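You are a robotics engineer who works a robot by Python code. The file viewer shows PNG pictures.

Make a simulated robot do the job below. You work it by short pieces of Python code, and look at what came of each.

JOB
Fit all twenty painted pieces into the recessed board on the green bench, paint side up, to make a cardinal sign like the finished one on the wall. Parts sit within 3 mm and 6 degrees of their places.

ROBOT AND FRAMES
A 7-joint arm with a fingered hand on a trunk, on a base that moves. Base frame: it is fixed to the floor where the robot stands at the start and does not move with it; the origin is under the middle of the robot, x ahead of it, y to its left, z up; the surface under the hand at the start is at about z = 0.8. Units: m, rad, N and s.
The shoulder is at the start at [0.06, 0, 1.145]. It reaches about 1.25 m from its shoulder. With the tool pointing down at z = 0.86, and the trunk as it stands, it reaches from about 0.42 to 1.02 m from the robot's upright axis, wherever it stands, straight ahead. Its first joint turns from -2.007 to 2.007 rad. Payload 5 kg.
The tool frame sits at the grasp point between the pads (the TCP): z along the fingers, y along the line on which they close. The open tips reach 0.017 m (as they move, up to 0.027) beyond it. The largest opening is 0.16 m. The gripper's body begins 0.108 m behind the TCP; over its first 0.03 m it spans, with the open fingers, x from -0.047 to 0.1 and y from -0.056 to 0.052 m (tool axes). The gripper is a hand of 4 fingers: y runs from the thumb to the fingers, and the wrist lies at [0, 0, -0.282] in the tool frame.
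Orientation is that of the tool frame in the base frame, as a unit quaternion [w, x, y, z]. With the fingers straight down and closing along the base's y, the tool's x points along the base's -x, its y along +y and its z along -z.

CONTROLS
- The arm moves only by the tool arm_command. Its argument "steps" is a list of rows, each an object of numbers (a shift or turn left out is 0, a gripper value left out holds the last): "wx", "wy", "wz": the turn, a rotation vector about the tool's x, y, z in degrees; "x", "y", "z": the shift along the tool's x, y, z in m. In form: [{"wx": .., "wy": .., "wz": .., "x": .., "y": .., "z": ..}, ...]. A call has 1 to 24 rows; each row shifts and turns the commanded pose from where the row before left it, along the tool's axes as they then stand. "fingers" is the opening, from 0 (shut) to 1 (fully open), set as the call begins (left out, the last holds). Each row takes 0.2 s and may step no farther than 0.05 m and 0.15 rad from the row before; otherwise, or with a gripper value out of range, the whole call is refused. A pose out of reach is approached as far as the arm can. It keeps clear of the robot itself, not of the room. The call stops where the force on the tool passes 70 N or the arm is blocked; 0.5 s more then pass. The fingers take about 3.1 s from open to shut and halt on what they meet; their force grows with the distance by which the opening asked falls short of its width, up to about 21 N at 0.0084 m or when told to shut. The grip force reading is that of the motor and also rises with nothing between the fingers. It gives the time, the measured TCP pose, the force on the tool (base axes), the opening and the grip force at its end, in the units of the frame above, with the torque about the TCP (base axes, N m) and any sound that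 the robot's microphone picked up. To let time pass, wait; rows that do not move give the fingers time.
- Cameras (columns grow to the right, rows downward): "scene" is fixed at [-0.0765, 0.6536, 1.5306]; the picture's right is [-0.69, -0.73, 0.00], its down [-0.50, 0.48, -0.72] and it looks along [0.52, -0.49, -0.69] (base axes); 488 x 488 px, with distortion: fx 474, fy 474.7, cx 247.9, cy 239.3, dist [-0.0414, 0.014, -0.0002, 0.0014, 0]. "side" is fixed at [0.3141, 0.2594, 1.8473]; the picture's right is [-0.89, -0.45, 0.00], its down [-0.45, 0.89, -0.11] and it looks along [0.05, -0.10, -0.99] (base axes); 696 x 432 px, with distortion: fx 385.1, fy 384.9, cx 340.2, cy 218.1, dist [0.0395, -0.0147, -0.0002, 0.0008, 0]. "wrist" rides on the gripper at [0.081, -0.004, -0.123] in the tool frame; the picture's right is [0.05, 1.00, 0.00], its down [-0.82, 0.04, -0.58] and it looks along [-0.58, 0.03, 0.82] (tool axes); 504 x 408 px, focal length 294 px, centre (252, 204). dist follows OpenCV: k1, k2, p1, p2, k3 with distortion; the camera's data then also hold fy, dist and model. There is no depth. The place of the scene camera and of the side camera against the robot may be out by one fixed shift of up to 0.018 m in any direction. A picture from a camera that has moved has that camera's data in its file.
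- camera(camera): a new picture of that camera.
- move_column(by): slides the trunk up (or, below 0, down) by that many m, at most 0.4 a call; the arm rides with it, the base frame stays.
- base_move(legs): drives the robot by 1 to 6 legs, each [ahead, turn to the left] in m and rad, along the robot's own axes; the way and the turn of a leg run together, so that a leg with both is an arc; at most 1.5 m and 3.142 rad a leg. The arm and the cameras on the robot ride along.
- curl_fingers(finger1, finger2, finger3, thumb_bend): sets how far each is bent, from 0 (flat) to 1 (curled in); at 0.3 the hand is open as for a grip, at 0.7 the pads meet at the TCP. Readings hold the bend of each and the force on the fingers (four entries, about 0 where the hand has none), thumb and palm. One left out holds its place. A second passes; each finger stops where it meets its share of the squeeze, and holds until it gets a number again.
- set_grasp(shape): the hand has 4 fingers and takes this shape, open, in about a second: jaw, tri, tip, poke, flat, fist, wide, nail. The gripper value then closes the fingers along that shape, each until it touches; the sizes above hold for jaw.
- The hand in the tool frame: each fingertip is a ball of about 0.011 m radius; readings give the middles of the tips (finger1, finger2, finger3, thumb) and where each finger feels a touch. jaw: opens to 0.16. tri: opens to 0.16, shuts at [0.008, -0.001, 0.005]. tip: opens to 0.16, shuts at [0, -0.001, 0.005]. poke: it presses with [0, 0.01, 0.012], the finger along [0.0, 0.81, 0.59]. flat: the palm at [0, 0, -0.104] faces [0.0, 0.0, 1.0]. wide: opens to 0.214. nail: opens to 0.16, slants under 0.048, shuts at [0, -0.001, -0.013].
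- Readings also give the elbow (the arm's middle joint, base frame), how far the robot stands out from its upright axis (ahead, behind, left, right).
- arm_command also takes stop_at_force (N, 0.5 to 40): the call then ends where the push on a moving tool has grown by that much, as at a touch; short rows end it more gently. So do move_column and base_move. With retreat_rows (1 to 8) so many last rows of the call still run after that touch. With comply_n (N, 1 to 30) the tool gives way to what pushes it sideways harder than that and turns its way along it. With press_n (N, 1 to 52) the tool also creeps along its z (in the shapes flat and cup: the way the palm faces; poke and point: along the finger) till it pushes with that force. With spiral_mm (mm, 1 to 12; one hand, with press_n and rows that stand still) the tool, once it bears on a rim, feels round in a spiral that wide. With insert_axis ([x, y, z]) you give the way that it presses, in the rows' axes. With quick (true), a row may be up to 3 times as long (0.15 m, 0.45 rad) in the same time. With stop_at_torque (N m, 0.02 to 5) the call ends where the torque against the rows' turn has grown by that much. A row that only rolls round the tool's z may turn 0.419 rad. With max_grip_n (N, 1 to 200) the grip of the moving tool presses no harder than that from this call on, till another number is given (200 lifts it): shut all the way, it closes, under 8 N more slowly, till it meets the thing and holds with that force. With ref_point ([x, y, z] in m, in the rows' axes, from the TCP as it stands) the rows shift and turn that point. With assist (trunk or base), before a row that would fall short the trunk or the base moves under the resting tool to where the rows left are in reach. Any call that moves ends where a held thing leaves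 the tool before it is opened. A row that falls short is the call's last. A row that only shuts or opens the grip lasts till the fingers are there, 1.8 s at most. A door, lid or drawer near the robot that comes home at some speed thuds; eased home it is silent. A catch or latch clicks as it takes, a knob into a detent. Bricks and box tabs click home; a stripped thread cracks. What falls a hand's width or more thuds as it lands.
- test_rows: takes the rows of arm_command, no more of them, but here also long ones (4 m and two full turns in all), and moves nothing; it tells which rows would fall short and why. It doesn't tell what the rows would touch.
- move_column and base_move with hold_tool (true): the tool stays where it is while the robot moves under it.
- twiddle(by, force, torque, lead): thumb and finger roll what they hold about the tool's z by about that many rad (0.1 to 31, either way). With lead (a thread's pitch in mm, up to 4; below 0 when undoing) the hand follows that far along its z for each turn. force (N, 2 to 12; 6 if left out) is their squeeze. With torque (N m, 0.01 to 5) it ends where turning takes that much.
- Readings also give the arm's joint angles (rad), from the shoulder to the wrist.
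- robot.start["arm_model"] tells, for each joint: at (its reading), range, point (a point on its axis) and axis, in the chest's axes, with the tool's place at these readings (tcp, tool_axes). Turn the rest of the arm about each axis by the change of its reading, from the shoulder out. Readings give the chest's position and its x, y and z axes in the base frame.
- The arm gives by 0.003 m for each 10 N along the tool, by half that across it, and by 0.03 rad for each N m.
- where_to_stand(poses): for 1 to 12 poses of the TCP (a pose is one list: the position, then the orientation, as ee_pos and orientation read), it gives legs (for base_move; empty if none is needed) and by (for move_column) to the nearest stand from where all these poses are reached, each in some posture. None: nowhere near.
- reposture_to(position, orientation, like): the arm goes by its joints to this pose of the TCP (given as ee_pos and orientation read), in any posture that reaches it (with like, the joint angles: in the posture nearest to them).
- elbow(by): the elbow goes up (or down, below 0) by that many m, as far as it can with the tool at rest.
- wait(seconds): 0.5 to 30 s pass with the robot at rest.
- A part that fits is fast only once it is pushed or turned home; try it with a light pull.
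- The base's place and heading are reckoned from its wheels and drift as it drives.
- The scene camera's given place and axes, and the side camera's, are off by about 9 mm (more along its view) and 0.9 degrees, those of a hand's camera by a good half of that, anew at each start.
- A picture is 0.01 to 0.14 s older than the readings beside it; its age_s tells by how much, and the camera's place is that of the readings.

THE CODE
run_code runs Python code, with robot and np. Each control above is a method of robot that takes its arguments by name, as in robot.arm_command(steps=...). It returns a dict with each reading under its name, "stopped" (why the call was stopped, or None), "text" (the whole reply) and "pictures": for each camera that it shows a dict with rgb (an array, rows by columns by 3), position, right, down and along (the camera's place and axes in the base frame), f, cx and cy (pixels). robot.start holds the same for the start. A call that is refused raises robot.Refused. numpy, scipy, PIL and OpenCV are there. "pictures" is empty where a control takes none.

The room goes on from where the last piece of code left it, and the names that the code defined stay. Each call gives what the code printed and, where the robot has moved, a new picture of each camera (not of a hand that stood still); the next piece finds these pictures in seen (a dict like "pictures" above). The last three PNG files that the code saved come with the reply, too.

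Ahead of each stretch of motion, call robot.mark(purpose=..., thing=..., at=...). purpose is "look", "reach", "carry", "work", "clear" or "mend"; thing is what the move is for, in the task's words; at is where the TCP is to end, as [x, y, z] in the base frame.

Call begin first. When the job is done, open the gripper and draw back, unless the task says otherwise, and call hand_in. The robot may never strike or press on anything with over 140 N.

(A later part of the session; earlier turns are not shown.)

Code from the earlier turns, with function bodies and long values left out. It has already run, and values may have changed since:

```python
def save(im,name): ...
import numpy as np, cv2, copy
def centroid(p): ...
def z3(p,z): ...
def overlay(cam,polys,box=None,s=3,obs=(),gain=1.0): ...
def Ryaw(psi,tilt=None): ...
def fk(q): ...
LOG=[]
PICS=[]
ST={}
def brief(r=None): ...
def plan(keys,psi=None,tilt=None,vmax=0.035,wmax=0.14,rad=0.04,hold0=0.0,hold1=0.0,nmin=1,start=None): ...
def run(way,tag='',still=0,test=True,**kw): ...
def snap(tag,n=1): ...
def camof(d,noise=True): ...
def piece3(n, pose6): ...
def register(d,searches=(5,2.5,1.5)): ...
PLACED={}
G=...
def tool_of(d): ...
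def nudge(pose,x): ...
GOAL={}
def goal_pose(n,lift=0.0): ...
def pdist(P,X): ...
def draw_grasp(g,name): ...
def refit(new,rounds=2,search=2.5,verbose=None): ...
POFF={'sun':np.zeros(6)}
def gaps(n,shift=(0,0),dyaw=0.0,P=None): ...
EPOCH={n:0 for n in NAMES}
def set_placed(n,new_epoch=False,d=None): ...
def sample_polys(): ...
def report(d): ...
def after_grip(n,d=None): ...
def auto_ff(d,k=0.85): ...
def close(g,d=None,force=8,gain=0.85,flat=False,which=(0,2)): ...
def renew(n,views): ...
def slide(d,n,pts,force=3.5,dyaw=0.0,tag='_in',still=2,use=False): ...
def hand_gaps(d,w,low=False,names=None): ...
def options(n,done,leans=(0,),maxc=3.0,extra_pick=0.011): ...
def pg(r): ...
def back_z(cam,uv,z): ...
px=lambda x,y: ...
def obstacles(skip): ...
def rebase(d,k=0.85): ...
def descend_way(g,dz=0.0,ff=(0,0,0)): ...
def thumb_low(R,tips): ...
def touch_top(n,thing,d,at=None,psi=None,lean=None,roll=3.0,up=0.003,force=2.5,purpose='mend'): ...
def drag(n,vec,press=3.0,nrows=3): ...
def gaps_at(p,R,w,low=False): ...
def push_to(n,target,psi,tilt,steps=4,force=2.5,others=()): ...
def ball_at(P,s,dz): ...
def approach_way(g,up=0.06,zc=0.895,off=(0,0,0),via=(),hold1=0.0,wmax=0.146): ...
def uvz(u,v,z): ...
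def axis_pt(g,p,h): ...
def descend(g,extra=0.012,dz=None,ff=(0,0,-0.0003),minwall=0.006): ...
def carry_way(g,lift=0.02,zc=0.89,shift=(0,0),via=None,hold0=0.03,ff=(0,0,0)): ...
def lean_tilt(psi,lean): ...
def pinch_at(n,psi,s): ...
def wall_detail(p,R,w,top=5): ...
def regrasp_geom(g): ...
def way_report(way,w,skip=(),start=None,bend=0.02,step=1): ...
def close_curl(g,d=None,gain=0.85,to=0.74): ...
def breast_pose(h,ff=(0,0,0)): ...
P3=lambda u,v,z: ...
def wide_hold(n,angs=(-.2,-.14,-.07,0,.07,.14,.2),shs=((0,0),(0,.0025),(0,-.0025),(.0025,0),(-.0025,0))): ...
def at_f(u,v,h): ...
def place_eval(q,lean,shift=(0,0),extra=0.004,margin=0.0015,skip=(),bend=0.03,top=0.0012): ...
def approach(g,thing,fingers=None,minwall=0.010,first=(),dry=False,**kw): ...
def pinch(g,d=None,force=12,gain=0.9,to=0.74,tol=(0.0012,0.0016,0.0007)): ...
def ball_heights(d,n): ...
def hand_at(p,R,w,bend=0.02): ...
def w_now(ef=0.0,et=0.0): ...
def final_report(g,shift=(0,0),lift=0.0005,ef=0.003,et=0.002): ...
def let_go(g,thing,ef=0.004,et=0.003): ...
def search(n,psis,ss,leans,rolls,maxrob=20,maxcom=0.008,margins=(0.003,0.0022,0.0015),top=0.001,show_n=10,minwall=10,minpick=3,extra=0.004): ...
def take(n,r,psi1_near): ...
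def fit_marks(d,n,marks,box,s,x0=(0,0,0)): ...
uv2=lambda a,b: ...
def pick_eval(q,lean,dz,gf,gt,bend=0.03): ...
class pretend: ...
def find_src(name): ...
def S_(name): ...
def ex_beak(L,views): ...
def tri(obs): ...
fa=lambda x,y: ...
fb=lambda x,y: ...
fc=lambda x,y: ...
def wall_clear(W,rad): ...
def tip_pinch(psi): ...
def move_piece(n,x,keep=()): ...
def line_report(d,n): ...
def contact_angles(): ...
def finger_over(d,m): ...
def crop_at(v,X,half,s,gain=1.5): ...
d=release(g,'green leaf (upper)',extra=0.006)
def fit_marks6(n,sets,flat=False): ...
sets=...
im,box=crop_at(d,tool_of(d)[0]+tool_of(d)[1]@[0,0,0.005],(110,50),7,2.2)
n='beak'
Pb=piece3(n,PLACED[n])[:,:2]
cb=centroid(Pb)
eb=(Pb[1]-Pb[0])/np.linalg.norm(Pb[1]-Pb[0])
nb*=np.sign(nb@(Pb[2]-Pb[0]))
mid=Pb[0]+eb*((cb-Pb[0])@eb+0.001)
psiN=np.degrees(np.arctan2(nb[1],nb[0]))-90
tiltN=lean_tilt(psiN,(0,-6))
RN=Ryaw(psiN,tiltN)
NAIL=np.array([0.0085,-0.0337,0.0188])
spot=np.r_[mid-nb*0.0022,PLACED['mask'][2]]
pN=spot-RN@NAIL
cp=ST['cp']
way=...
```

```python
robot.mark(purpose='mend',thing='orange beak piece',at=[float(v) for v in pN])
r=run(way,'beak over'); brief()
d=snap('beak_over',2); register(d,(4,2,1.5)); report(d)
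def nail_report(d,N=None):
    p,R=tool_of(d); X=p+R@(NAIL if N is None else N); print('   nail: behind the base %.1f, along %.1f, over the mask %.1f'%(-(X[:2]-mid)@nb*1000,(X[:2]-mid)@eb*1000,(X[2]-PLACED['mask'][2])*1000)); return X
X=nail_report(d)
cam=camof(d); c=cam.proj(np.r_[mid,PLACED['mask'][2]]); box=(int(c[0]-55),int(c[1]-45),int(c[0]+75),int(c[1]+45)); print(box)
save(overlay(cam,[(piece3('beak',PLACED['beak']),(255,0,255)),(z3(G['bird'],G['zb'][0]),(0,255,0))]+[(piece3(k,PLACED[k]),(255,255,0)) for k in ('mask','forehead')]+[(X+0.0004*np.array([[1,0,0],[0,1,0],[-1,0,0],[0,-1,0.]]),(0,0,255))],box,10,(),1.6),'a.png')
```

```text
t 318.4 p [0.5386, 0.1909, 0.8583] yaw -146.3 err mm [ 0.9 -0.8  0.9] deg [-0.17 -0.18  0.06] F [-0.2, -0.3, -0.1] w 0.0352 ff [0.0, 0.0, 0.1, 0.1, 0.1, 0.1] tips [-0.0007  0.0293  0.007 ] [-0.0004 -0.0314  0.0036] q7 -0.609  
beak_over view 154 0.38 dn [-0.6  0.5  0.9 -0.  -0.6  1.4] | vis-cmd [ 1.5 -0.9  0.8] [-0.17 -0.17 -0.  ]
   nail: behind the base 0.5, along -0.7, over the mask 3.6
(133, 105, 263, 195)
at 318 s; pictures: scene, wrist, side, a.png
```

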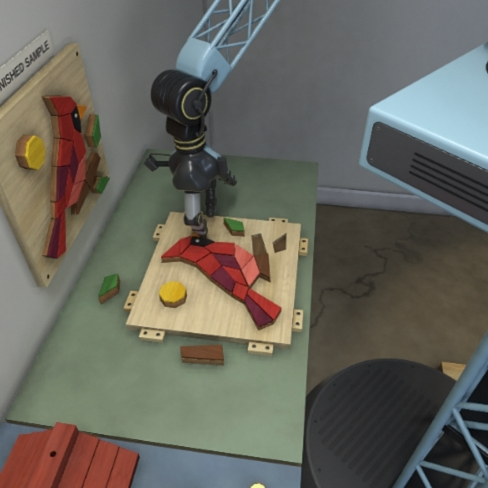

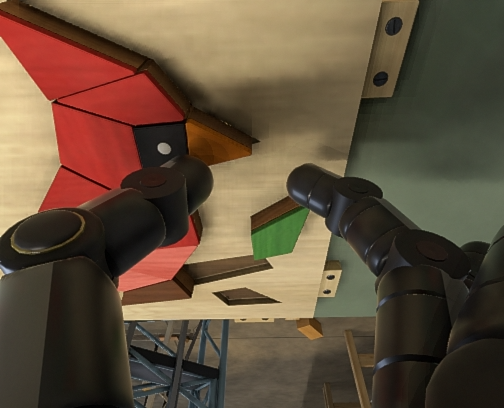

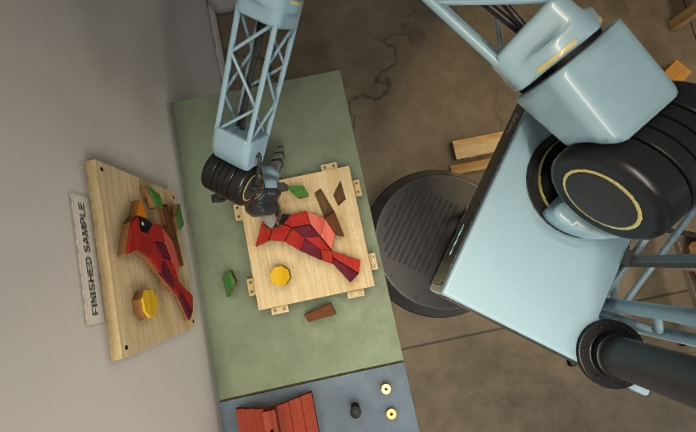

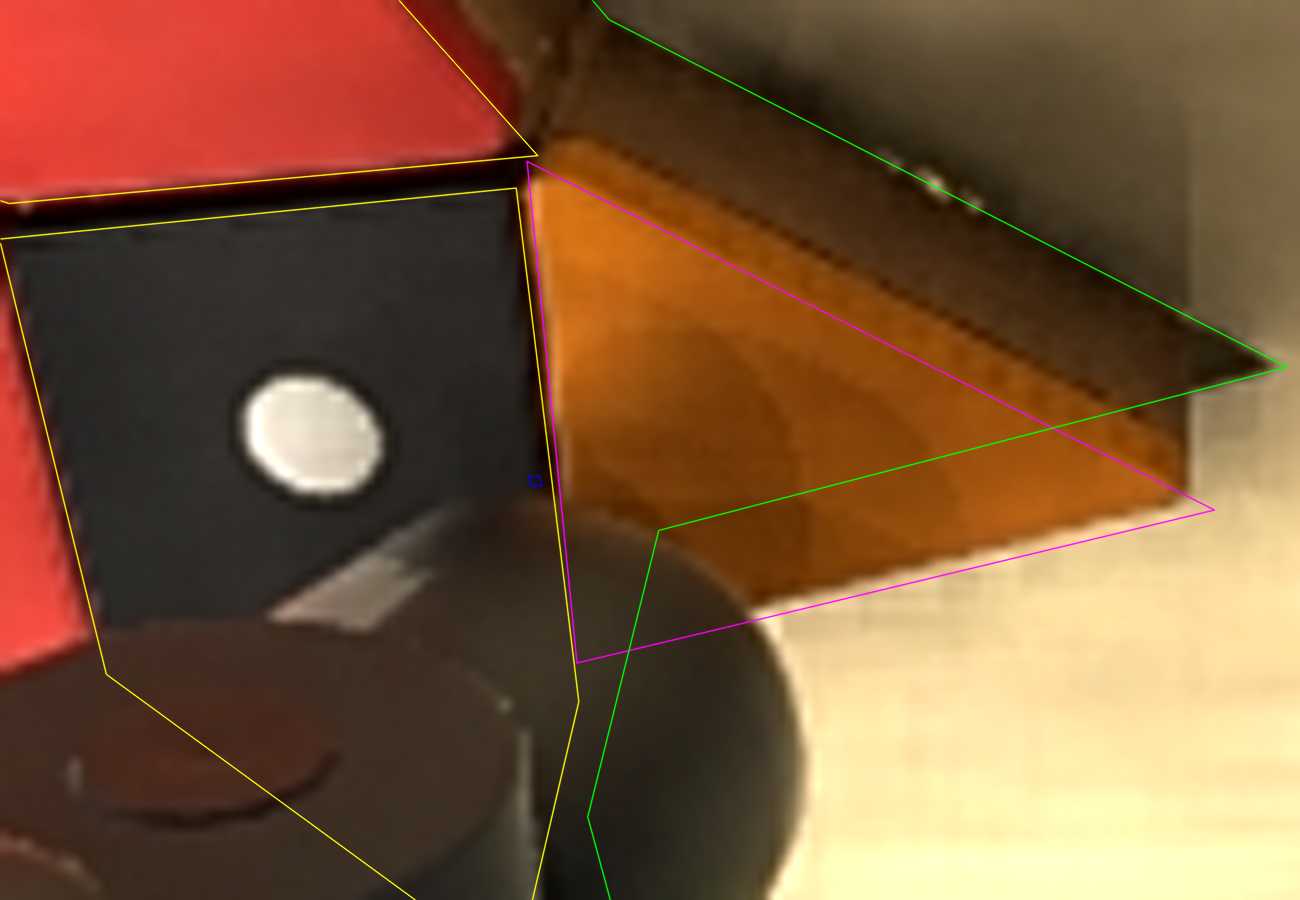

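```python
vo=d
sets3=sets+[(vo,[(531,200),(548,350),(563,470),(800,598),(950,560),(1100,522),(1160,505)],(133,105),10)]
x=fit_marks6('beak',sets3); xf_=fit_marks6('beak',sets3,True)
c0=ST['cp'].copy(); sft=np.r_[-nb*0.0016,0]
way=[(c0+sft*f+[0,0,-z],ST['psi'],ST['tilt']) for f,z in ((0.8,0.0015),(1,0.003),(1,0.004),(1,0.005),(1,0.006),(1,0.007))]
r=run(way,'beak touch',stop_at_force=2.0); brief(); print(r['stopped'])
d=snap('beak_touch',2); register(d,(4,2,1.5)); report(d); X=nail_report(d)
tk=[k for k in r if 'touch' in k]
if tk and r[tk[0]][3] is not None: X=nail_report(d,np.array(r[tk[0]][3]))
cam=camof(d); save(overlay(cam,[(piece3('beak',PLACED['beak']),(255,0,255)),(z3(G['bird'],G['zb'][0]),(0,255,0))]+[(piece3(k,PLACED[k]),(255,255,0)) for k in ('mask','forehead')]+[(X+0.0004*np.array([[1,0,0],[0,1,0],[-1,0,0],[0,-1,0.]]),(0,0,255))],box,10,(),1.6),'a.png')
```

```text
beak free [-0.04  2.67 -0.11  1.45 -1.73 -0.72  0.34] sig [0.06 0.08 0.15 0.56 0.82 0.25 0.09] res [-0.4 -0.3 -0.6 -0.3 -0.3 -0.4 -0.4 -0.4 -0.4 -0.3 -0.   0.3  0.5  1.1  0.5  0.1  1.2  0.3  0.5 -0.1  0.1  0.4  0.1  0.1 -0.1 -0.1 -0.3  0.2 -0.1 -0.3 -0.6]
beak flat [-0.06  2.59  0.    0.    0.   -0.42  0.31] sig [  0.06   0.06 400.    20.    20.     0.23   0.07] res [-0.3 -0.3 -0.7 -0.4  0.  -0.1 -0.2 -0.3 -0.  -0.3 -0.2 -0.2  0.8  1.5  0.8  0.4  0.9  0.3  0.8  0.2  0.1  0.4  0.2  0.2  0.  -0.1 -0.3 -0.7 -0.8 -0.8 -1.1]
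t 320.0 p [0.5384, 0.1937, 0.8543] yaw -146.6 err mm [1.6 0.7 3.9] deg [-0.03 -0.27 -0.2 ] F [-0.2, -0.1, 1.2] w 0.0361 ff [0.0, 0.0, 0.0, 0.1, 0.8, 0.0] tips [-0.0007  0.0293  0.007 ] [-0.0004 -0.0314  0.0036] q7 -0.6 STOP: stopped in row 5: the force on the tool changed by as much as was asked; the commanded pose now lies on the row's line, as far along as the tool got
    touch [None, None, None, [0.0082, -0.034, 0.0189]]
stopped in row 5: the force on the tool changed by as much as was asked; the commanded pose now lies on the row's line, as far along as the tool got
beak_touch view 155 0.38 dn [-0.9  0.7  0.8  1.1  1.4 -0.4] | vis-cmd [ 1.  -0.2  4.1] [-0.1  -0.2  -0.16]
   nail: behind the base 3.0, along -0.8, over the mask -0.0
   nail: behind the base 3.3, along -0.5, over the mask -0.1
at 320 s; pictures: scene, wrist, side, a.png
```

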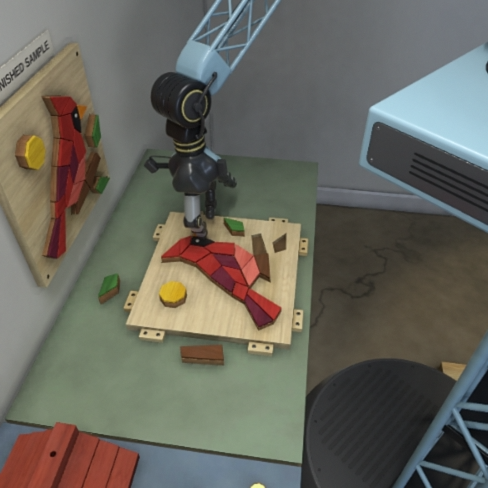

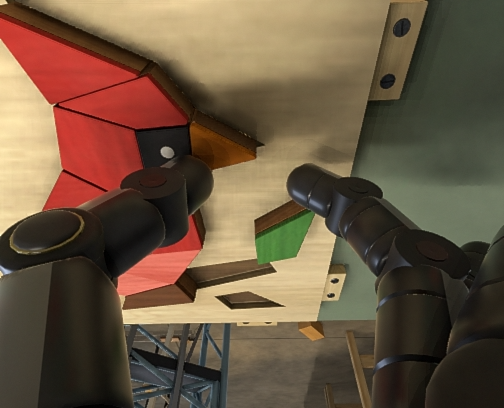

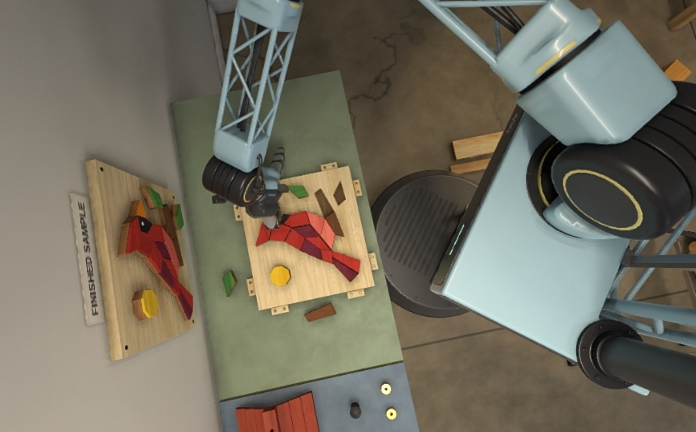

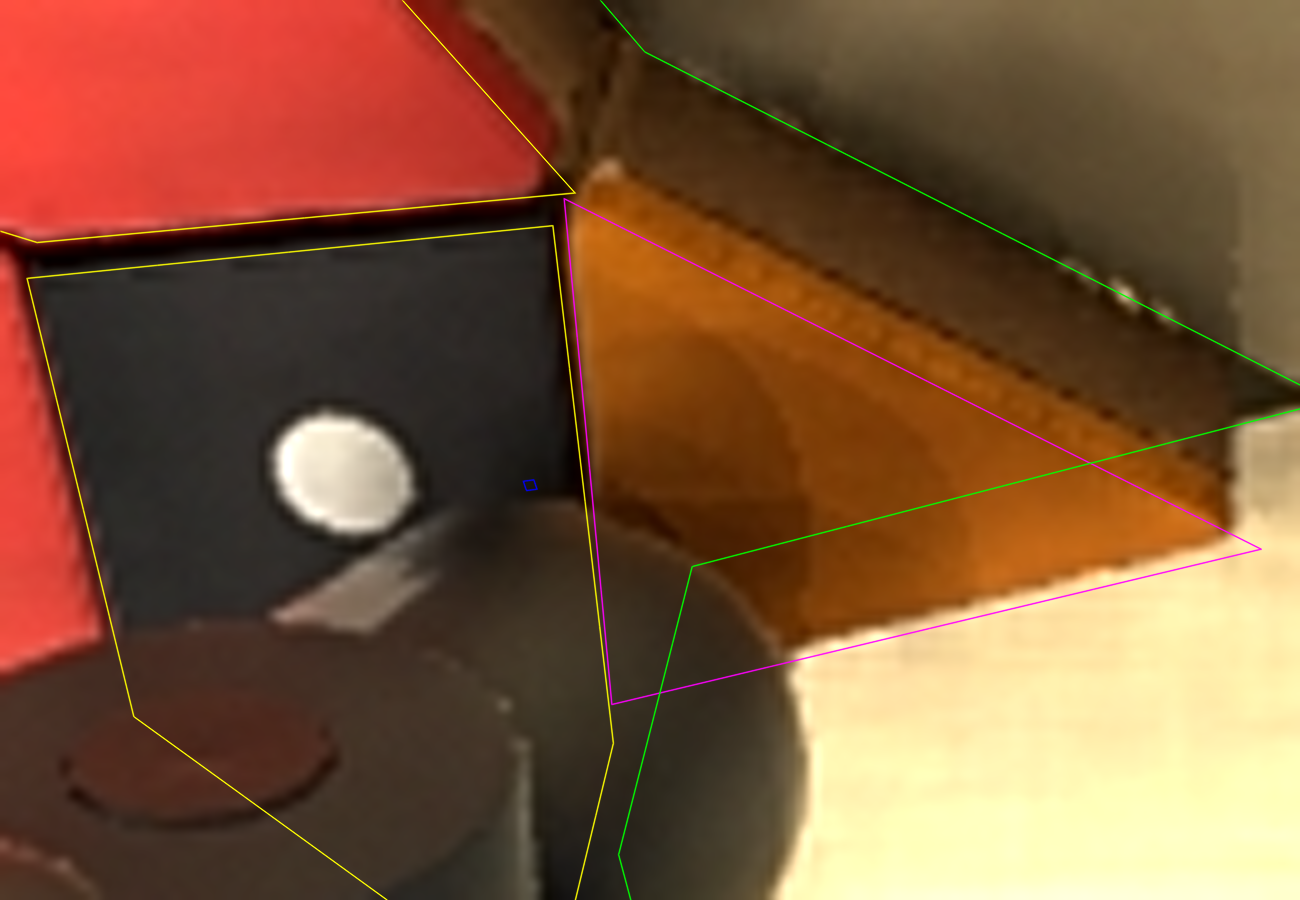

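```python
rebase(d,1.0)
def draw_beak(d,name='a.png'):
    cam=camof(d); c=cam.proj(np.r_[mid,PLACED['mask'][2]]); box=(int(c[0]-55),int(c[1]-45),int(c[0]+75),int(c[1]+45)); print('   box',box)
    save(overlay(cam,[(piece3('beak',PLACED['beak']),(255,0,255)),(piece3('beak',goal_pose('beak')),(255,128,0)),(z3(G['bird'],G['zb'][0]),(0,255,0))]+[(piece3(k,PLACED[k]),(255,255,0)) for k in ('mask','forehead')]+[(X+0.0004*np.array([[1,0,0],[0,1,0],[-1,0,0],[0,-1,0.]]),(0,0,255))],box,10,(),1.6),name); return box
vec=nb*0.0048
way=[(ST['cp']+np.r_[vec,0]*(k+1)/4,ST['psi'],ST['tilt']) for k in range(4)]
r=run(way,'beak drag',press_n=1.5); brief(); print(r['stopped'])
d=snap('beak_drag',3); register(d,(4,2,1.5)); report(d); X=nail_report(d)
tk=[k for k in r if 'touch' in k]
if tk and r[tk[0]][3] is not None: X=nail_report(d,np.array(r[tk[0]][3]))
box=draw_beak(d)
```

```text
t 321.3 p [0.5401, 0.1888, 0.8536] yaw -146.5 err mm [-0.3  0.  -0.8] deg [0.03 0.05 0.1 ] F [0.6, -0.9, 4.1] w 0.036 ff [0.1, 0.0, 0.1, 0.0, 3.5, 0.1] tips [-0.0007  0.0293  0.007 ] [-0.0004 -0.0314  0.0036] q7 -0.613  
    touch [None, None, None, [0.0073, -0.0354, 0.0191]]
None
beak_drag view 148 0.37 dn [-1.3 -0.4  0.7 -0.1  0.2  1.4] | vis-cmd [-0.3  0.2  0.1] [0.09 0.04 0.05]
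   nail: behind the base -1.5, along -0.6, over the mask 0.2
   nail: behind the base 0.2, along 0.6, over the mask -0.0
   box (128, 108, 258, 198)
at 321 s; pictures: scene, wrist, side, a.png
```

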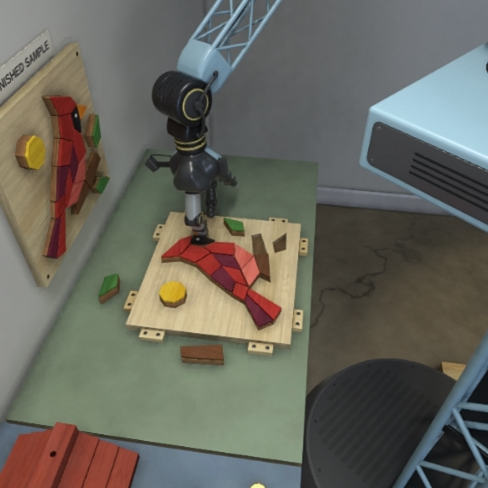

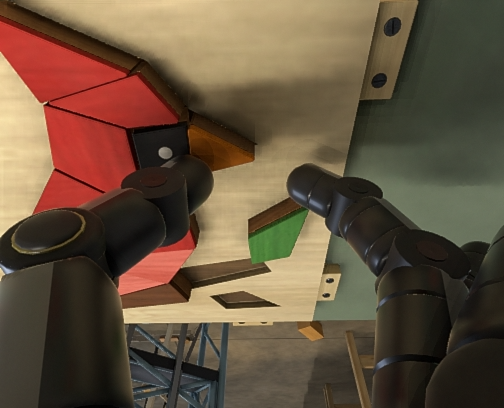

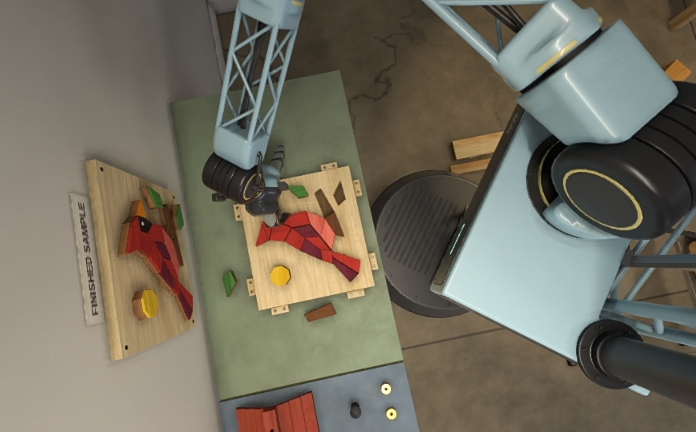

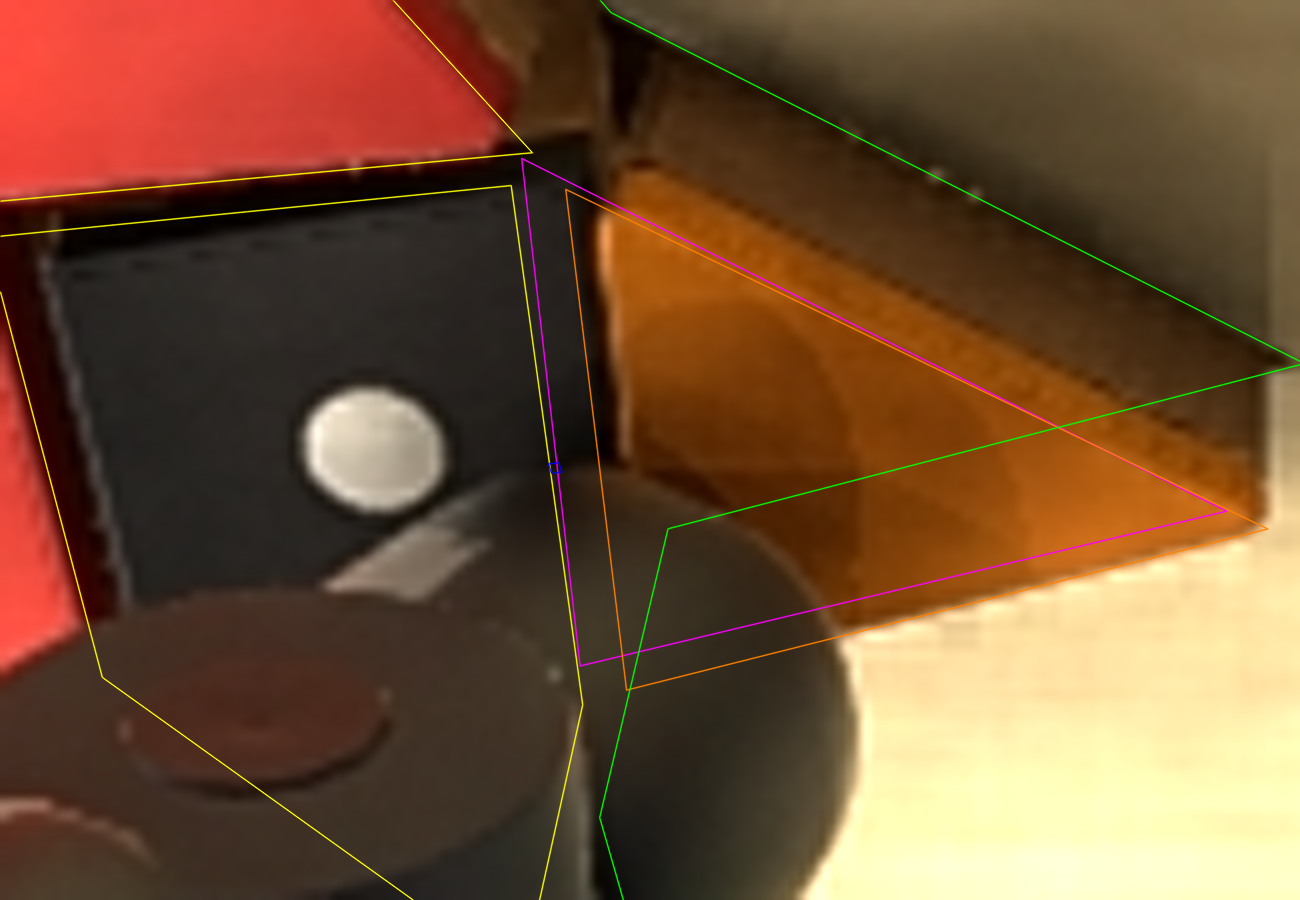

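```python
rebase(d,1.0); c0=ST['cp'].copy(); B3=np.r_[-nb,0]
way=[(c0+B3*b+[0,0,z],ST['psi'],ST['tilt']) for b,z in ((0.0012,0.0001),(0.0025,0.0003),(0.0035,0.0008),(0.004,0.004),(0.004,0.012))]
r=run(way,'beak off'); brief()
EPOCH['beak']+=1; EPOCH['mask']+=1
POFF['beak']=np.r_[nb*0.0013,0,0,0,0]; PLACED['beak']=nudge(goal_pose('beak'),POFF['beak']); set_placed('beak')
d=snap('beak_off',3); register(d,(4,2,1.5)); report(d); X=nail_report(d); box=draw_beak(d)
```

```text
t 322.8 p [0.5381, 0.1919, 0.8665] yaw -146.6 err mm [ 0.2 -0.3 -0.1] deg [-0.02 -0.11 -0.09] F [0.3, -0.8, -0.4] w 0.0358 ff [0.0, 0.0, 0.1, 0.0, 0.0, 0.0] tips [-0.0007  0.0293  0.007 ] [ 0.0002 -0.0326  0.0045] q7 -0.6  
beak_off view 171 0.42 dn [ 0.2  0.2  0.5 -0.7  1.7 -0.9] | vis-cmd [-0.8 -0.  -0.3] [-0.14 -0.14 -0.04]
   nail: behind the base 2.9, along 0.0, over the mask 11.8
   box (139, 96, 269, 186)
at 323 s; pictures: scene, wrist, side, a.png
```

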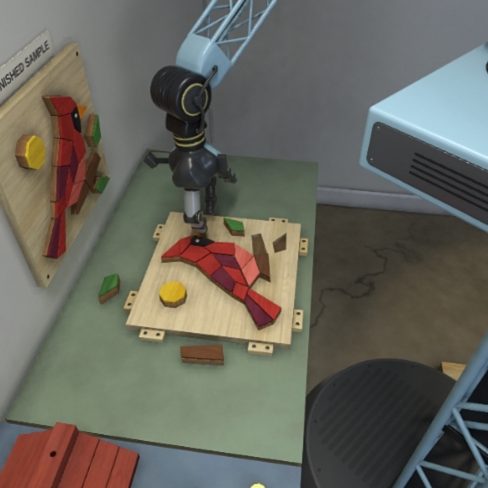

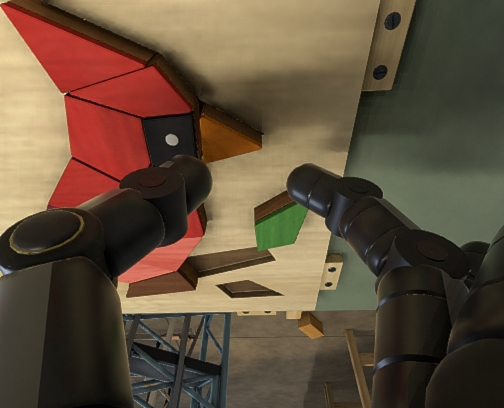

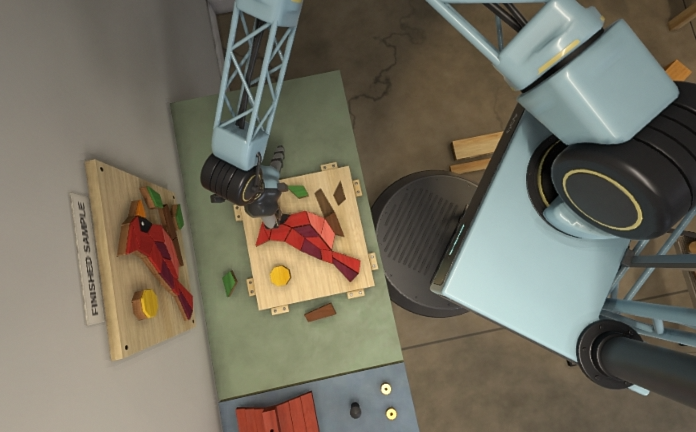

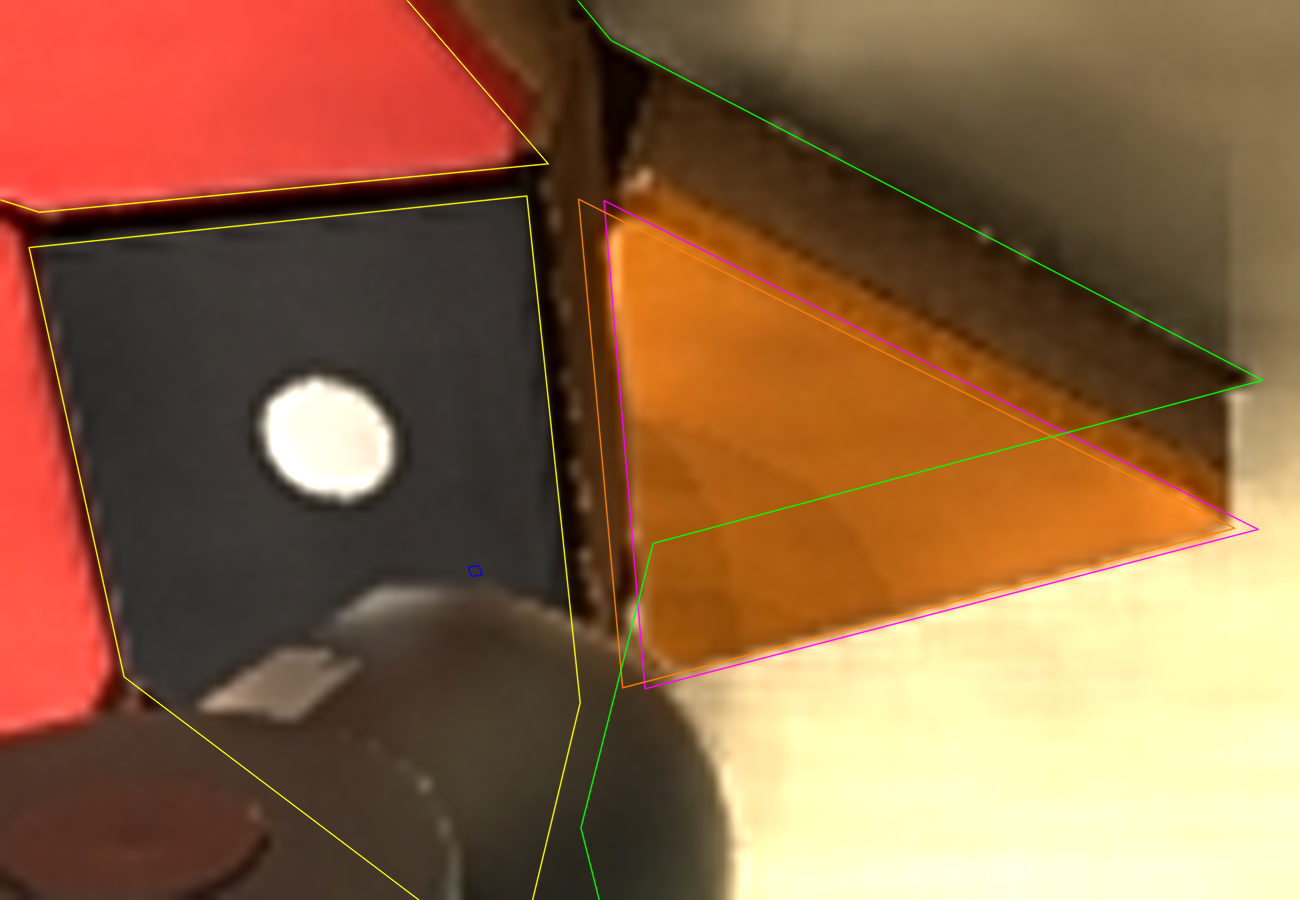

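```python
x=fit_marks6('beak',[(d,[(610,270),(622,420),(636,580),(760,650),(900,612),(1050,570),(1180,538),(700,258),(900,360),(1100,463)],box,10)],True)
POFF['beak']=np.r_[x[0]/1000,x[1]/1000,0,0,0,np.radians(x[5])]; PLACED['beak']=nudge(goal_pose('beak'),POFF['beak']); set_placed('beak',d=d)
L=refit([d],rounds=1); print('beak',G['pobeak'],'mask',G['pomask'])
n='branchR'; print(G[n],G['h'+n+'_'],np.degrees(GOAL[n][2]))
tab=[]
for psi in list(range(-152,-118,3))+list(range(-332,-298,3))+list(range(-66,-20,3))+list(range(-246,-200,3)):
    for s in (-0.008,-0.005,-0.002,0,0.002,0.005,0.008):
        q=pinch_at(n,float(psi),float(s))
        if q['rob']<=14 and q['com']<0.0085: tab.append((psi,round(s*1000),round(q['al']),round(q['rob']),round(q['com']*1000,1),round(q['w']*1000,1),round(q['v1']*1000,1),round(q['v2']*1000,1)))
print(tab)
```

```text
beak flat [ 0.53 -0.73 -0.   -0.   -0.   -0.02  0.75] sig [  0.1    0.11 400.    20.    20.     0.48   0.13] res [-0.1  0.  -0.   0.2  0.1 -0.2 -0.1  0.1  0.  -0.2]
he [ 0.0005  0.0036  0.0036  0.003   0.004  -0.0015] [0.0001 0.0001 0.0002 0.0003 0.0004 0.0004]
zt [0.8009] zb [0.8173] dep [0.0059] tp [0.0046] bias [0.1565]
beak_off [ 0.1  0.3  0.5 -0.5  2.  -0.7] 178 0.27
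gaps [0.0007] [0.0001] worst shape [(1.1, 'bird'), (1.3, 'wingR'), (1.4, 'breast'), (1.6, 'cheek')]
beak [ 0.0007 -0.0009  0.003 ] mask [-0.0007  0.0011  0.0091]
[[0.2718 0.3792]
 [0.2965 0.3607]
 [0.3444 0.4174]
 [0.3265 0.4286]] [0.0196] -83.05630807258763
[(-137, -5, 9, 9, 5.7, 26.7, 25.7, 32.0), (-137, -2, 9, 9, 2.7, 26.3, 28.7, 35.0), (-137, 0, 9, 9, 0.7, 26.0, 30.7, 36.7), (-137, 2, 9, 9, 1.3, 25.8, 32.7, 34.7), (-137, 5, 9, 9, 4.3, 25.4, 35.7, 31.7), (-137, 8, 9, 9, 7.3, 25.0, 35.4, 28.7), (-134, -5, 4, 4, 5.7, 26.7, 26.9, 30.8), (-134, -2, 4, 4, 2.7, 26.3, 29.9, 33.8), (-134, 0, 4, 4, 0.7, 26.0, 31.9, 35.8), (-134, 2, 4, 4, 1.3, 25.7, 33.9, 35.9), (-134, 5, 4, 4, 4.3, 25.3, 37.0, 32.9), (-134, 8, 4, 4, 7.3, 24.9, 34.2, 29.9), (-131, -5, 9, 9, 5.7, 26.7, 28.2, 29.5), (-131, -2, 9, 9, 2.7, 26.3, 31.2, 32.5), (-131, 0, 9, 9, 0.7, 26.1, 33.2, 34.5), (-131, 2, 9, 9, 1.3, 25.8, 35.2, 36.6), (-131, 5, 9, 9, 4.3, 25.4, 36.0, 34.1), (-131, 8, 10, 10, 7.3, 25.0, 33.0, 31.1), (-317, -8, 9, 9, 7.3, 25.0, 28.7, 35.4), (-317, -5, 9, 9, 4.3, 25.4, 31.7, 35.7), (-317, -2, 9, 9, 1.3, 25.8, 34.7, 32.7), (-317, 0, 9, 9, 0.7, 26.0, 36.7, 30.7), (-317, 2, 9, 9, 2.7, 26.3, 35.0, 28.7), (-317, 5, 9, 9, 5.7, 26.7, 32.0, 25.7), (-314, -8, 4, 4, 7.3, 24.9, 29.9, 34.2), (-314, -5, 4, 4, 4.3, 25.3, 32.9, 37.0), (-314, -2, 4, 4, 1.3, 25.7, 35.9, 33.9), (-314, 0, 4, 4, 0.7, 26.0, 35.8, 31.9), (-314, 2, 4, 4, 2.7, 26.3, 33.8, 29.9), (-314, 5, 4, 4, 5.7, 26.7, 30.8, 26.9), (-311, -8, 10, 10, 7.3, 25.0, 31.1, 33.0), (-311, -5, 9, 9, 4.3, 25.4, 34.1, 36.0), (-311, -2, 9, 9, 1.3, 25.8, 36.6, 35.2), (-311, 0, 9, 9, 0.7, 26.1, 34.5, 33.2), (-311, 2, 9, 9, 2.7, 26.3, 32.5, 31.2), (-311, 5, 9, 9, 5.7, 26.7, 29.5, 28.2), (-42, -8, 12, 12, 8.3, 74.2, 2.0, 7.0), (-42, -5, 12, 12, 5.3, 74.0, 5.0, 10.1), (-42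, -2, 12, 12, 2.3, 73.7, 8.0, 13.1), (-42, 0, 12, 12, 0.3, 73.6, 10.1, 15.1), (-42, 2, 12, 12, 1.7, 73.4, 9.0, 13.8), (-42, 5, 12, 12, 4.6, 73.2, 5.9, 10.8), (-42, 8, 12, 12, 7.6, 72.9, 2.9, 7.7), (-39, -8, 8, 8, 8.4, 73.7, 4.6, 4.7), (-39, -5, 8, 8, 5.4, 73.4, 7.7, 7.7), (-39, -2, 8, 8, 2.4, 73.2, 10.4, 10.7), (-39, 0, 8, 8, 0.4, 73.0, 8.4, 12.7), (-39, 2, 8, 8, 1.6, 72.9, 6.4, 14.7), (-39, 5, 8, 8, 4.6, 72.6, 3.3, 13.1), (-36, -8, 4, 4, 8.4, 73.4, 7.3, 2.4), (-36, -5, 4, 4, 5.4, 73.2, 10.3, 5.4), (-36, -2, 4, 4, 2.4, 72.9, 7.8, 8.4), (-36, 0, 4, 4, 0.4, 72.8, 5.8, 10.4), (-36, 2, 4, 4, 1.6, 72.6, 3.8, 12.4), (-36, 5, 4, 12, 4.6, 72.4, 0.8, 15.4), (-33, -8, 4, 8, 8.4, 73.4, 9.9, 0.0), (-33, -5, 4, 4, 5.4, 73.2, 8.2, 3.0), (-33, -2, 4, 4, 2.4, 72.9, 5.2, 6.0), (-33, 0, 4, 4, 0.4, 72.8, 3.2, 8.0), (-33, 2, 4, 5, 1.6, 72.6, 1.2, 10.0), (-30, -5, 8, 8, 5.5, 73.4, 5.7, 0.6), (-30, -2, 8, 8, 2.5, 73.2, 2.7, 3.7), (-30, 0, 8, 8, 0.5, 73.0, 0.6, 5.7), (-27, -5, 6, 12, 4.6, 73.8, 3.1, 0.0), (-27, -2, 12, 12, 2.5, 73.7, 0.1, 1.3), (-222, -8, 12, 12, 7.6, 72.9, 7.7, 2.9), (-222, -5, 12, 12, 4.6, 73.2, 10.8, 5.9), (-222, -2, 12, 12, 1.7, 73.4, 13.8, 9.0), (-222, 0, 12, 12, 0.3, 73.6, 15.1, 10.1), (-222, 2, 12, 12, 2.3, 73.7, 13.1, 8.0), (-222, 5, 12, 12, 5.3, 74.0, 10.1, 5.0), (-222, 8, 12, 12, 8.3, 74.2, 7.0, 2.0), (-219, -5, 8, 8, 4.6, 72.6, 13.1, 3.3), (-219, -2, 8, 8, 1.6, 72.9, 14.7, 6.4), (-219, 0, 8, 8, 0.4, 73.0, 12.7, 8.4), (-219, 2, 8, 8, 2.4, 73.2, 10.7, 10.4), (-219, 5, 8, 8, 5.4, 73.4, 7.7, 7.7), (-219, 8, 8, 8, 8.4, 73.7, 4.7, 4.6), (-216, -5, 4, 12, 4.6, 72.4, 15.4, 0.8), (-216, -2, 4, 4, 1.6, 72.6, 12.4, 3.8), (-216, 0, 4, 4, 0.4, 72.8, 10.4, 5.8), (-216, 2, 4, 4, 2.4, 72.9, 8.4, 7.8), (-216, 5, 4, 4, 5.4, 73.2, 5.4, 10.3), (-216, 8, 4, 4, 8.4, 73.4, 2.4, 7.3), (-213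, -2, 4, 5, 1.6, 72.6, 10.0, 1.2), (-213, 0, 4, 4, 0.4, 72.8, 8.0, 3.2), (-213, 2, 4, 4, 2.4, 72.9, 6.0, 5.2), (-213, 5, 4, 4, 5.4, 73.2, 3.0, 8.2), (-213, 8, 4, 8, 8.4, 73.4, 0.0, 9.9), (-210, 0, 8, 8, 0.5, 73.0, 5.7, 0.6), (-210, 2, 8, 8, 2.5, 73.2, 3.7, 2.7), (-210, 5, 8, 8, 5.5, 73.4, 0.6, 5.7), (-207, 2, 12, 12, 2.5, 73.7, 1.3, 0.1), (-207, 5, 6, 12, 4.6, 73.8, 0.0, 3.1)]
at 323 s; pictures: none, as the robot has not moved
```

```python
for psi,ss in ((-134,(0,0.003,0.005,0.008)),(-137,(0.005,)),(-314,(0,-0.005))):
    for s in ss:
        q=pinch_at(n,psi,s); print('psi',psi,'s',s,'al %.0f com %.1f'%(q['al'],q['com']*1000))
        for roll,lean in ((-2,0),(-4,0),(-7,0),(-4,8),(-4,-8)):
            e_=place_eval(q,(roll,lean),top=-0.0015,margin=0.002); print('   ',roll,lean,{k:e_[k] for k in ('zs','why','balls')},round(e_['psi1']),pick_eval(q,(roll,lean),e_['dz'],0.003,0.009))
g=pinch_at(n,-134.0,0.005); g.update(lean=(-4,0),dz=0,psi1=-217); draw_grasp(g,'a.png')
```

```text
psi -134 s 0 al 4 com 0.7
    -2 0 {'zs': 1.5, 'why': {'t:belly1': 1.5}, 'balls': array([20.5, 21.1])} -217 {'f': (0.9, 'board'), 't': (61.2, 'board'), 'i': (3.1, 'sun'), 'wall': 118.7}
    -4 0 {'zs': 3.0, 'why': {'t:belly1': 3.0}, 'balls': array([21.1, 20.1])} -217 {'f': (1.7, 'board'), 't': (61.1, 'board'), 'i': (5.8, 'sun'), 'wall': 116.2}
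    -7 0 {'zs': 6.5, 'why': {'t:breast': 3.0, 't:belly1': 6.5}, 'balls': array([21.1, 17.6])} -217 {'f': (2.3, 'board'), 't': (60.9, 'board'), 'i': (9.9, 'sun'), 'wall': 112.3}
    -4 8 {'zs': 4.0, 'why': {'t:belly1': 4.0}, 'balls': array([21.1, 20.1])} -217 {'f': (1.6, 'board'), 't': (61.1, 'board'), 'i': (7.6, 'wingM'), 'wall': 120.9}
    -4 -8 {'zs': 2.5, 'why': {'t:belly1': 2.5}, 'balls': array([21.1, 20.1])} -217 {'f': (1.7, 'board'), 't': (61.1, 'board'), 'i': (0.7, 'sun'), 'wall': 111.4}
psi -134 s 0.003 al 4 com 2.3
    -2 0 {'zs': 0, 'why': {}, 'balls': array([20.5, 21.1])} -217 {'f': (1.4, 'board'), 't': (61.4, 'board'), 'i': (0.8, 'sun'), 'wall': 117.0}
    -4 0 {'zs': 1.0, 'why': {'t:belly1': 1.0}, 'balls': array([21.1, 20.1])} -217 {'f': (2.1, 'board'), 't': (61.3, 'board'), 'i': (3.9, 'sun'), 'wall': 114.5}
    -7 0 {'zs': 4.0, 'why': {'t:breast': 3.0, 't:belly1': 4.0}, 'balls': array([21.1, 17.6])} -217 {'f': (2.7, 'board'), 't': (61.1, 'board'), 'i': (8.4, 'sun'), 'wall': 110.6}
    -4 8 {'zs': 2.0, 'why': {'t:belly1': 2.0}, 'balls': array([21.1, 20.1])} -217 {'f': (2.1, 'board'), 't': (61.3, 'board'), 'i': (9.2, 'sun'), 'wall': 119.1}
    -4 -8 {'zs': 0, 'why': {}, 'balls': array([21.1, 20.1])} -217 {'f': (2.2, 'board'), 't': (61.3, 'board'), 'i': (-1.3, 'sun'), 'wall': 109.9}
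psi -134 s 0.005 al 4 com 4.3
    -2 0 {'zs': 0, 'why': {}, 'balls': array([20.5, 21.1])} -217 {'f': (1.6, 'board'), 't': (61.5, 'board'), 'i': (-0.6, 'sun'), 'wall': 115.9}
    -4 0 {'zs': 0, 'why': {}, 'balls': array([21.1, 20.1])} -217 {'f': (2.4, 'board'), 't': (61.4, 'board'), 'i': (2.9, 'sun'), 'wall': 113.4}
    -7 0 {'zs': 3.0, 'why': {'t:breast': 3.0, 't:belly1': 3.0}, 'balls': array([21.1, 17.7])} -217 {'f': (3.0, 'board'), 't': (61.2, 'board'), 'i': (7.6, 'sun'), 'wall': 109.4}
    -4 8 {'zs': 0.5, 'why': {'t:belly1': 0.5}, 'balls': array([21.1, 20.1])} -217 {'f': (2.3, 'board'), 't': (61.4, 'board'), 'i': (8.0, 'sun'), 'wall': 117.9}
    -4 -8 {'zs': 0, 'why': {}, 'balls': array([21.1, 20.1])} -217 {'f': (2.4, 'board'), 't': (61.4, 'board'), 'i': (-2.4, 'sun'), 'wall': 108.8}
psi -134 s 0.008 al 4 com 7.3
    -2 0 {'zs': 0, 'why': {}, 'balls': array([20.5, 21.1])} -217 {'f': (1.9, 'board'), 't': (61.7, 'board'), 'i': (-2.2, 'sun'), 'wall': 114.3}
    -4 0 {'zs': 0, 'why': {}, 'balls': array([21.1, 20.2])} -217 {'f': (2.8, 'board'), 't': (61.6, 'board'), 'i': (1.7, 'sun'), 'wall': 111.8}
    -7 0 {'zs': 1.5, 'why': {'t:breast': 1.5, 't:belly1': 0.5}, 'balls': array([21.1, 17.7])} -217 {'f': (3.4, 'board'), 't': (61.4, 'board'), 'i': (6.7, 'sun'), 'wall': 107.8}
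    -4 8 {'zs': 0, 'why': {}, 'balls': array([21.1, 20.2])} -217 {'f': (2.8, 'board'), 't': (61.6, 'board'), 'i': (6.6, 'sun'), 'wall': 116.1}
    -4 -8 {'zs': 0, 'why': {}, 'balls': array([21.1, 20.2])} -217 {'f': (2.9, 'board'), 't': (61.6, 'board'), 'i': (-3.3, 'sun'), 'wall': 107.4}
psi -137 s 0.005 al 9 com 4.3
    -2 0 {'zs': 0, 'why': {}, 'balls': array([20.5, 21.1])} -220 {'f': (1.4, 'board'), 't': (61.6, 'board'), 'i': (3.9, 'sun'), 'wall': 113.9}
    -4 0 {'zs': 0, 'why': {}, 'balls': array([21.1, 20.1])} -220 {'f': (2.2, 'board'), 't': (61.5, 'board'), 'i': (6.5, 'sun'), 'wall': 111.3}
    -7 0 {'zs': 2.0, 'why': {'t:breast': 2.0, 't:belly1': 1.5}, 'balls': array([21.1, 17.7])} -220 {'f': (2.8, 'board'), 't': (61.4, 'board'), 'i': (10.5, 'sun'), 'wall': 107.2}
    -4 8 {'zs': 0, 'why': {}, 'balls': array([21.1, 20.1])} -220 {'f': (2.2, 'board'), 't': (61.5, 'board'), 'i': (8.0, 'wingM'), 'wall': 115.3}
    -4 -8 {'zs': 0, 'why': {}, 'balls': array([21.1, 20.1])} -220 {'f': (2.2, 'board'), 't': (61.5, 'board'), 'i': (1.5, 'sun'), 'wall': 107.2}
psi -314 s 0 al 4 com 0.7
    -2 0 {'zs': 0.5, 'why': {'f:belly1': 0.5}, 'balls': array([20.5, 21.1])} -397 {'f': (53.5, 'board'), 't': (-5.3, 'board'), 'i': (116.1, 'cleat'), 'wall': 63.4}
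    -4 0 {'zs': 0, 'why': {}, 'balls': array([21.1, 20.1])} -397 {'f': (53.5, 'board'), 't': (-6.1, 'board'), 'i': (116.2, 'cleat'), 'wall': 65.2}
    -7 0 {'zs': 0, 'why': {}, 'balls': array([21.1, 17.6])} -397 {'f': (53.5, 'board'), 't': (-7.7, 'board'), 'i': (116.0, 'cleat'), 'wall': 68.0}
    -4 8 {'zs': 0, 'why': {}, 'balls': array([21.1, 20.1])} -397 {'f': (53.5, 'board'), 't': (-6.1, 'board'), 'i': (120.5, 'cleat'), 'wall': 61.9}
    -4 -8 {'zs': 0, 'why': {}, 'balls': array([21.1, 20.1])} -397 {'f': (53.5, 'board'), 't': (-6.1, 'board'), 'i': (112.1, 'cleat'), 'wall': 68.8}
psi -314 s -0.005 al 4 com 4.3
    -2 0 {'zs': 0, 'why': {}, 'balls': array([20.5, 21.1])} -397 {'f': (53.8, 'board'), 't': (-4.6, 'board'), 'i': (117.9, 'cleat'), 'wall': 60.2}
    -4 0 {'zs': 0, 'why': {}, 'balls': array([21.1, 20.1])} -397 {'f': (53.8, 'board'), 't': (-5.3, 'board'), 'i': (118.1, 'cleat'), 'wall': 62.1}
    -7 0 {'zs': 0, 'why': {}, 'balls': array([21.1, 17.7])} -397 {'f': (53.8, 'board'), 't': (-7.3, 'board'), 'i': (117.9, 'cleat'), 'wall': 65.1}
    -4 8 {'zs': 0, 'why': {}, 'balls': array([21.1, 20.1])} -397 {'f': (53.8, 'board'), 't': (-5.3, 'board'), 'i': (122.5, 'cleat'), 'wall': 59.0}
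    -4 -8 {'zs': 0, 'why': {}, 'balls': array([21.1, 20.1])} -397 {'f': (53.8, 'board'), 't': (-5.3, 'board'), 'i': (113.8, 'cleat'), 'wall': 65.7}
at 323 s; pictures: a.png
```

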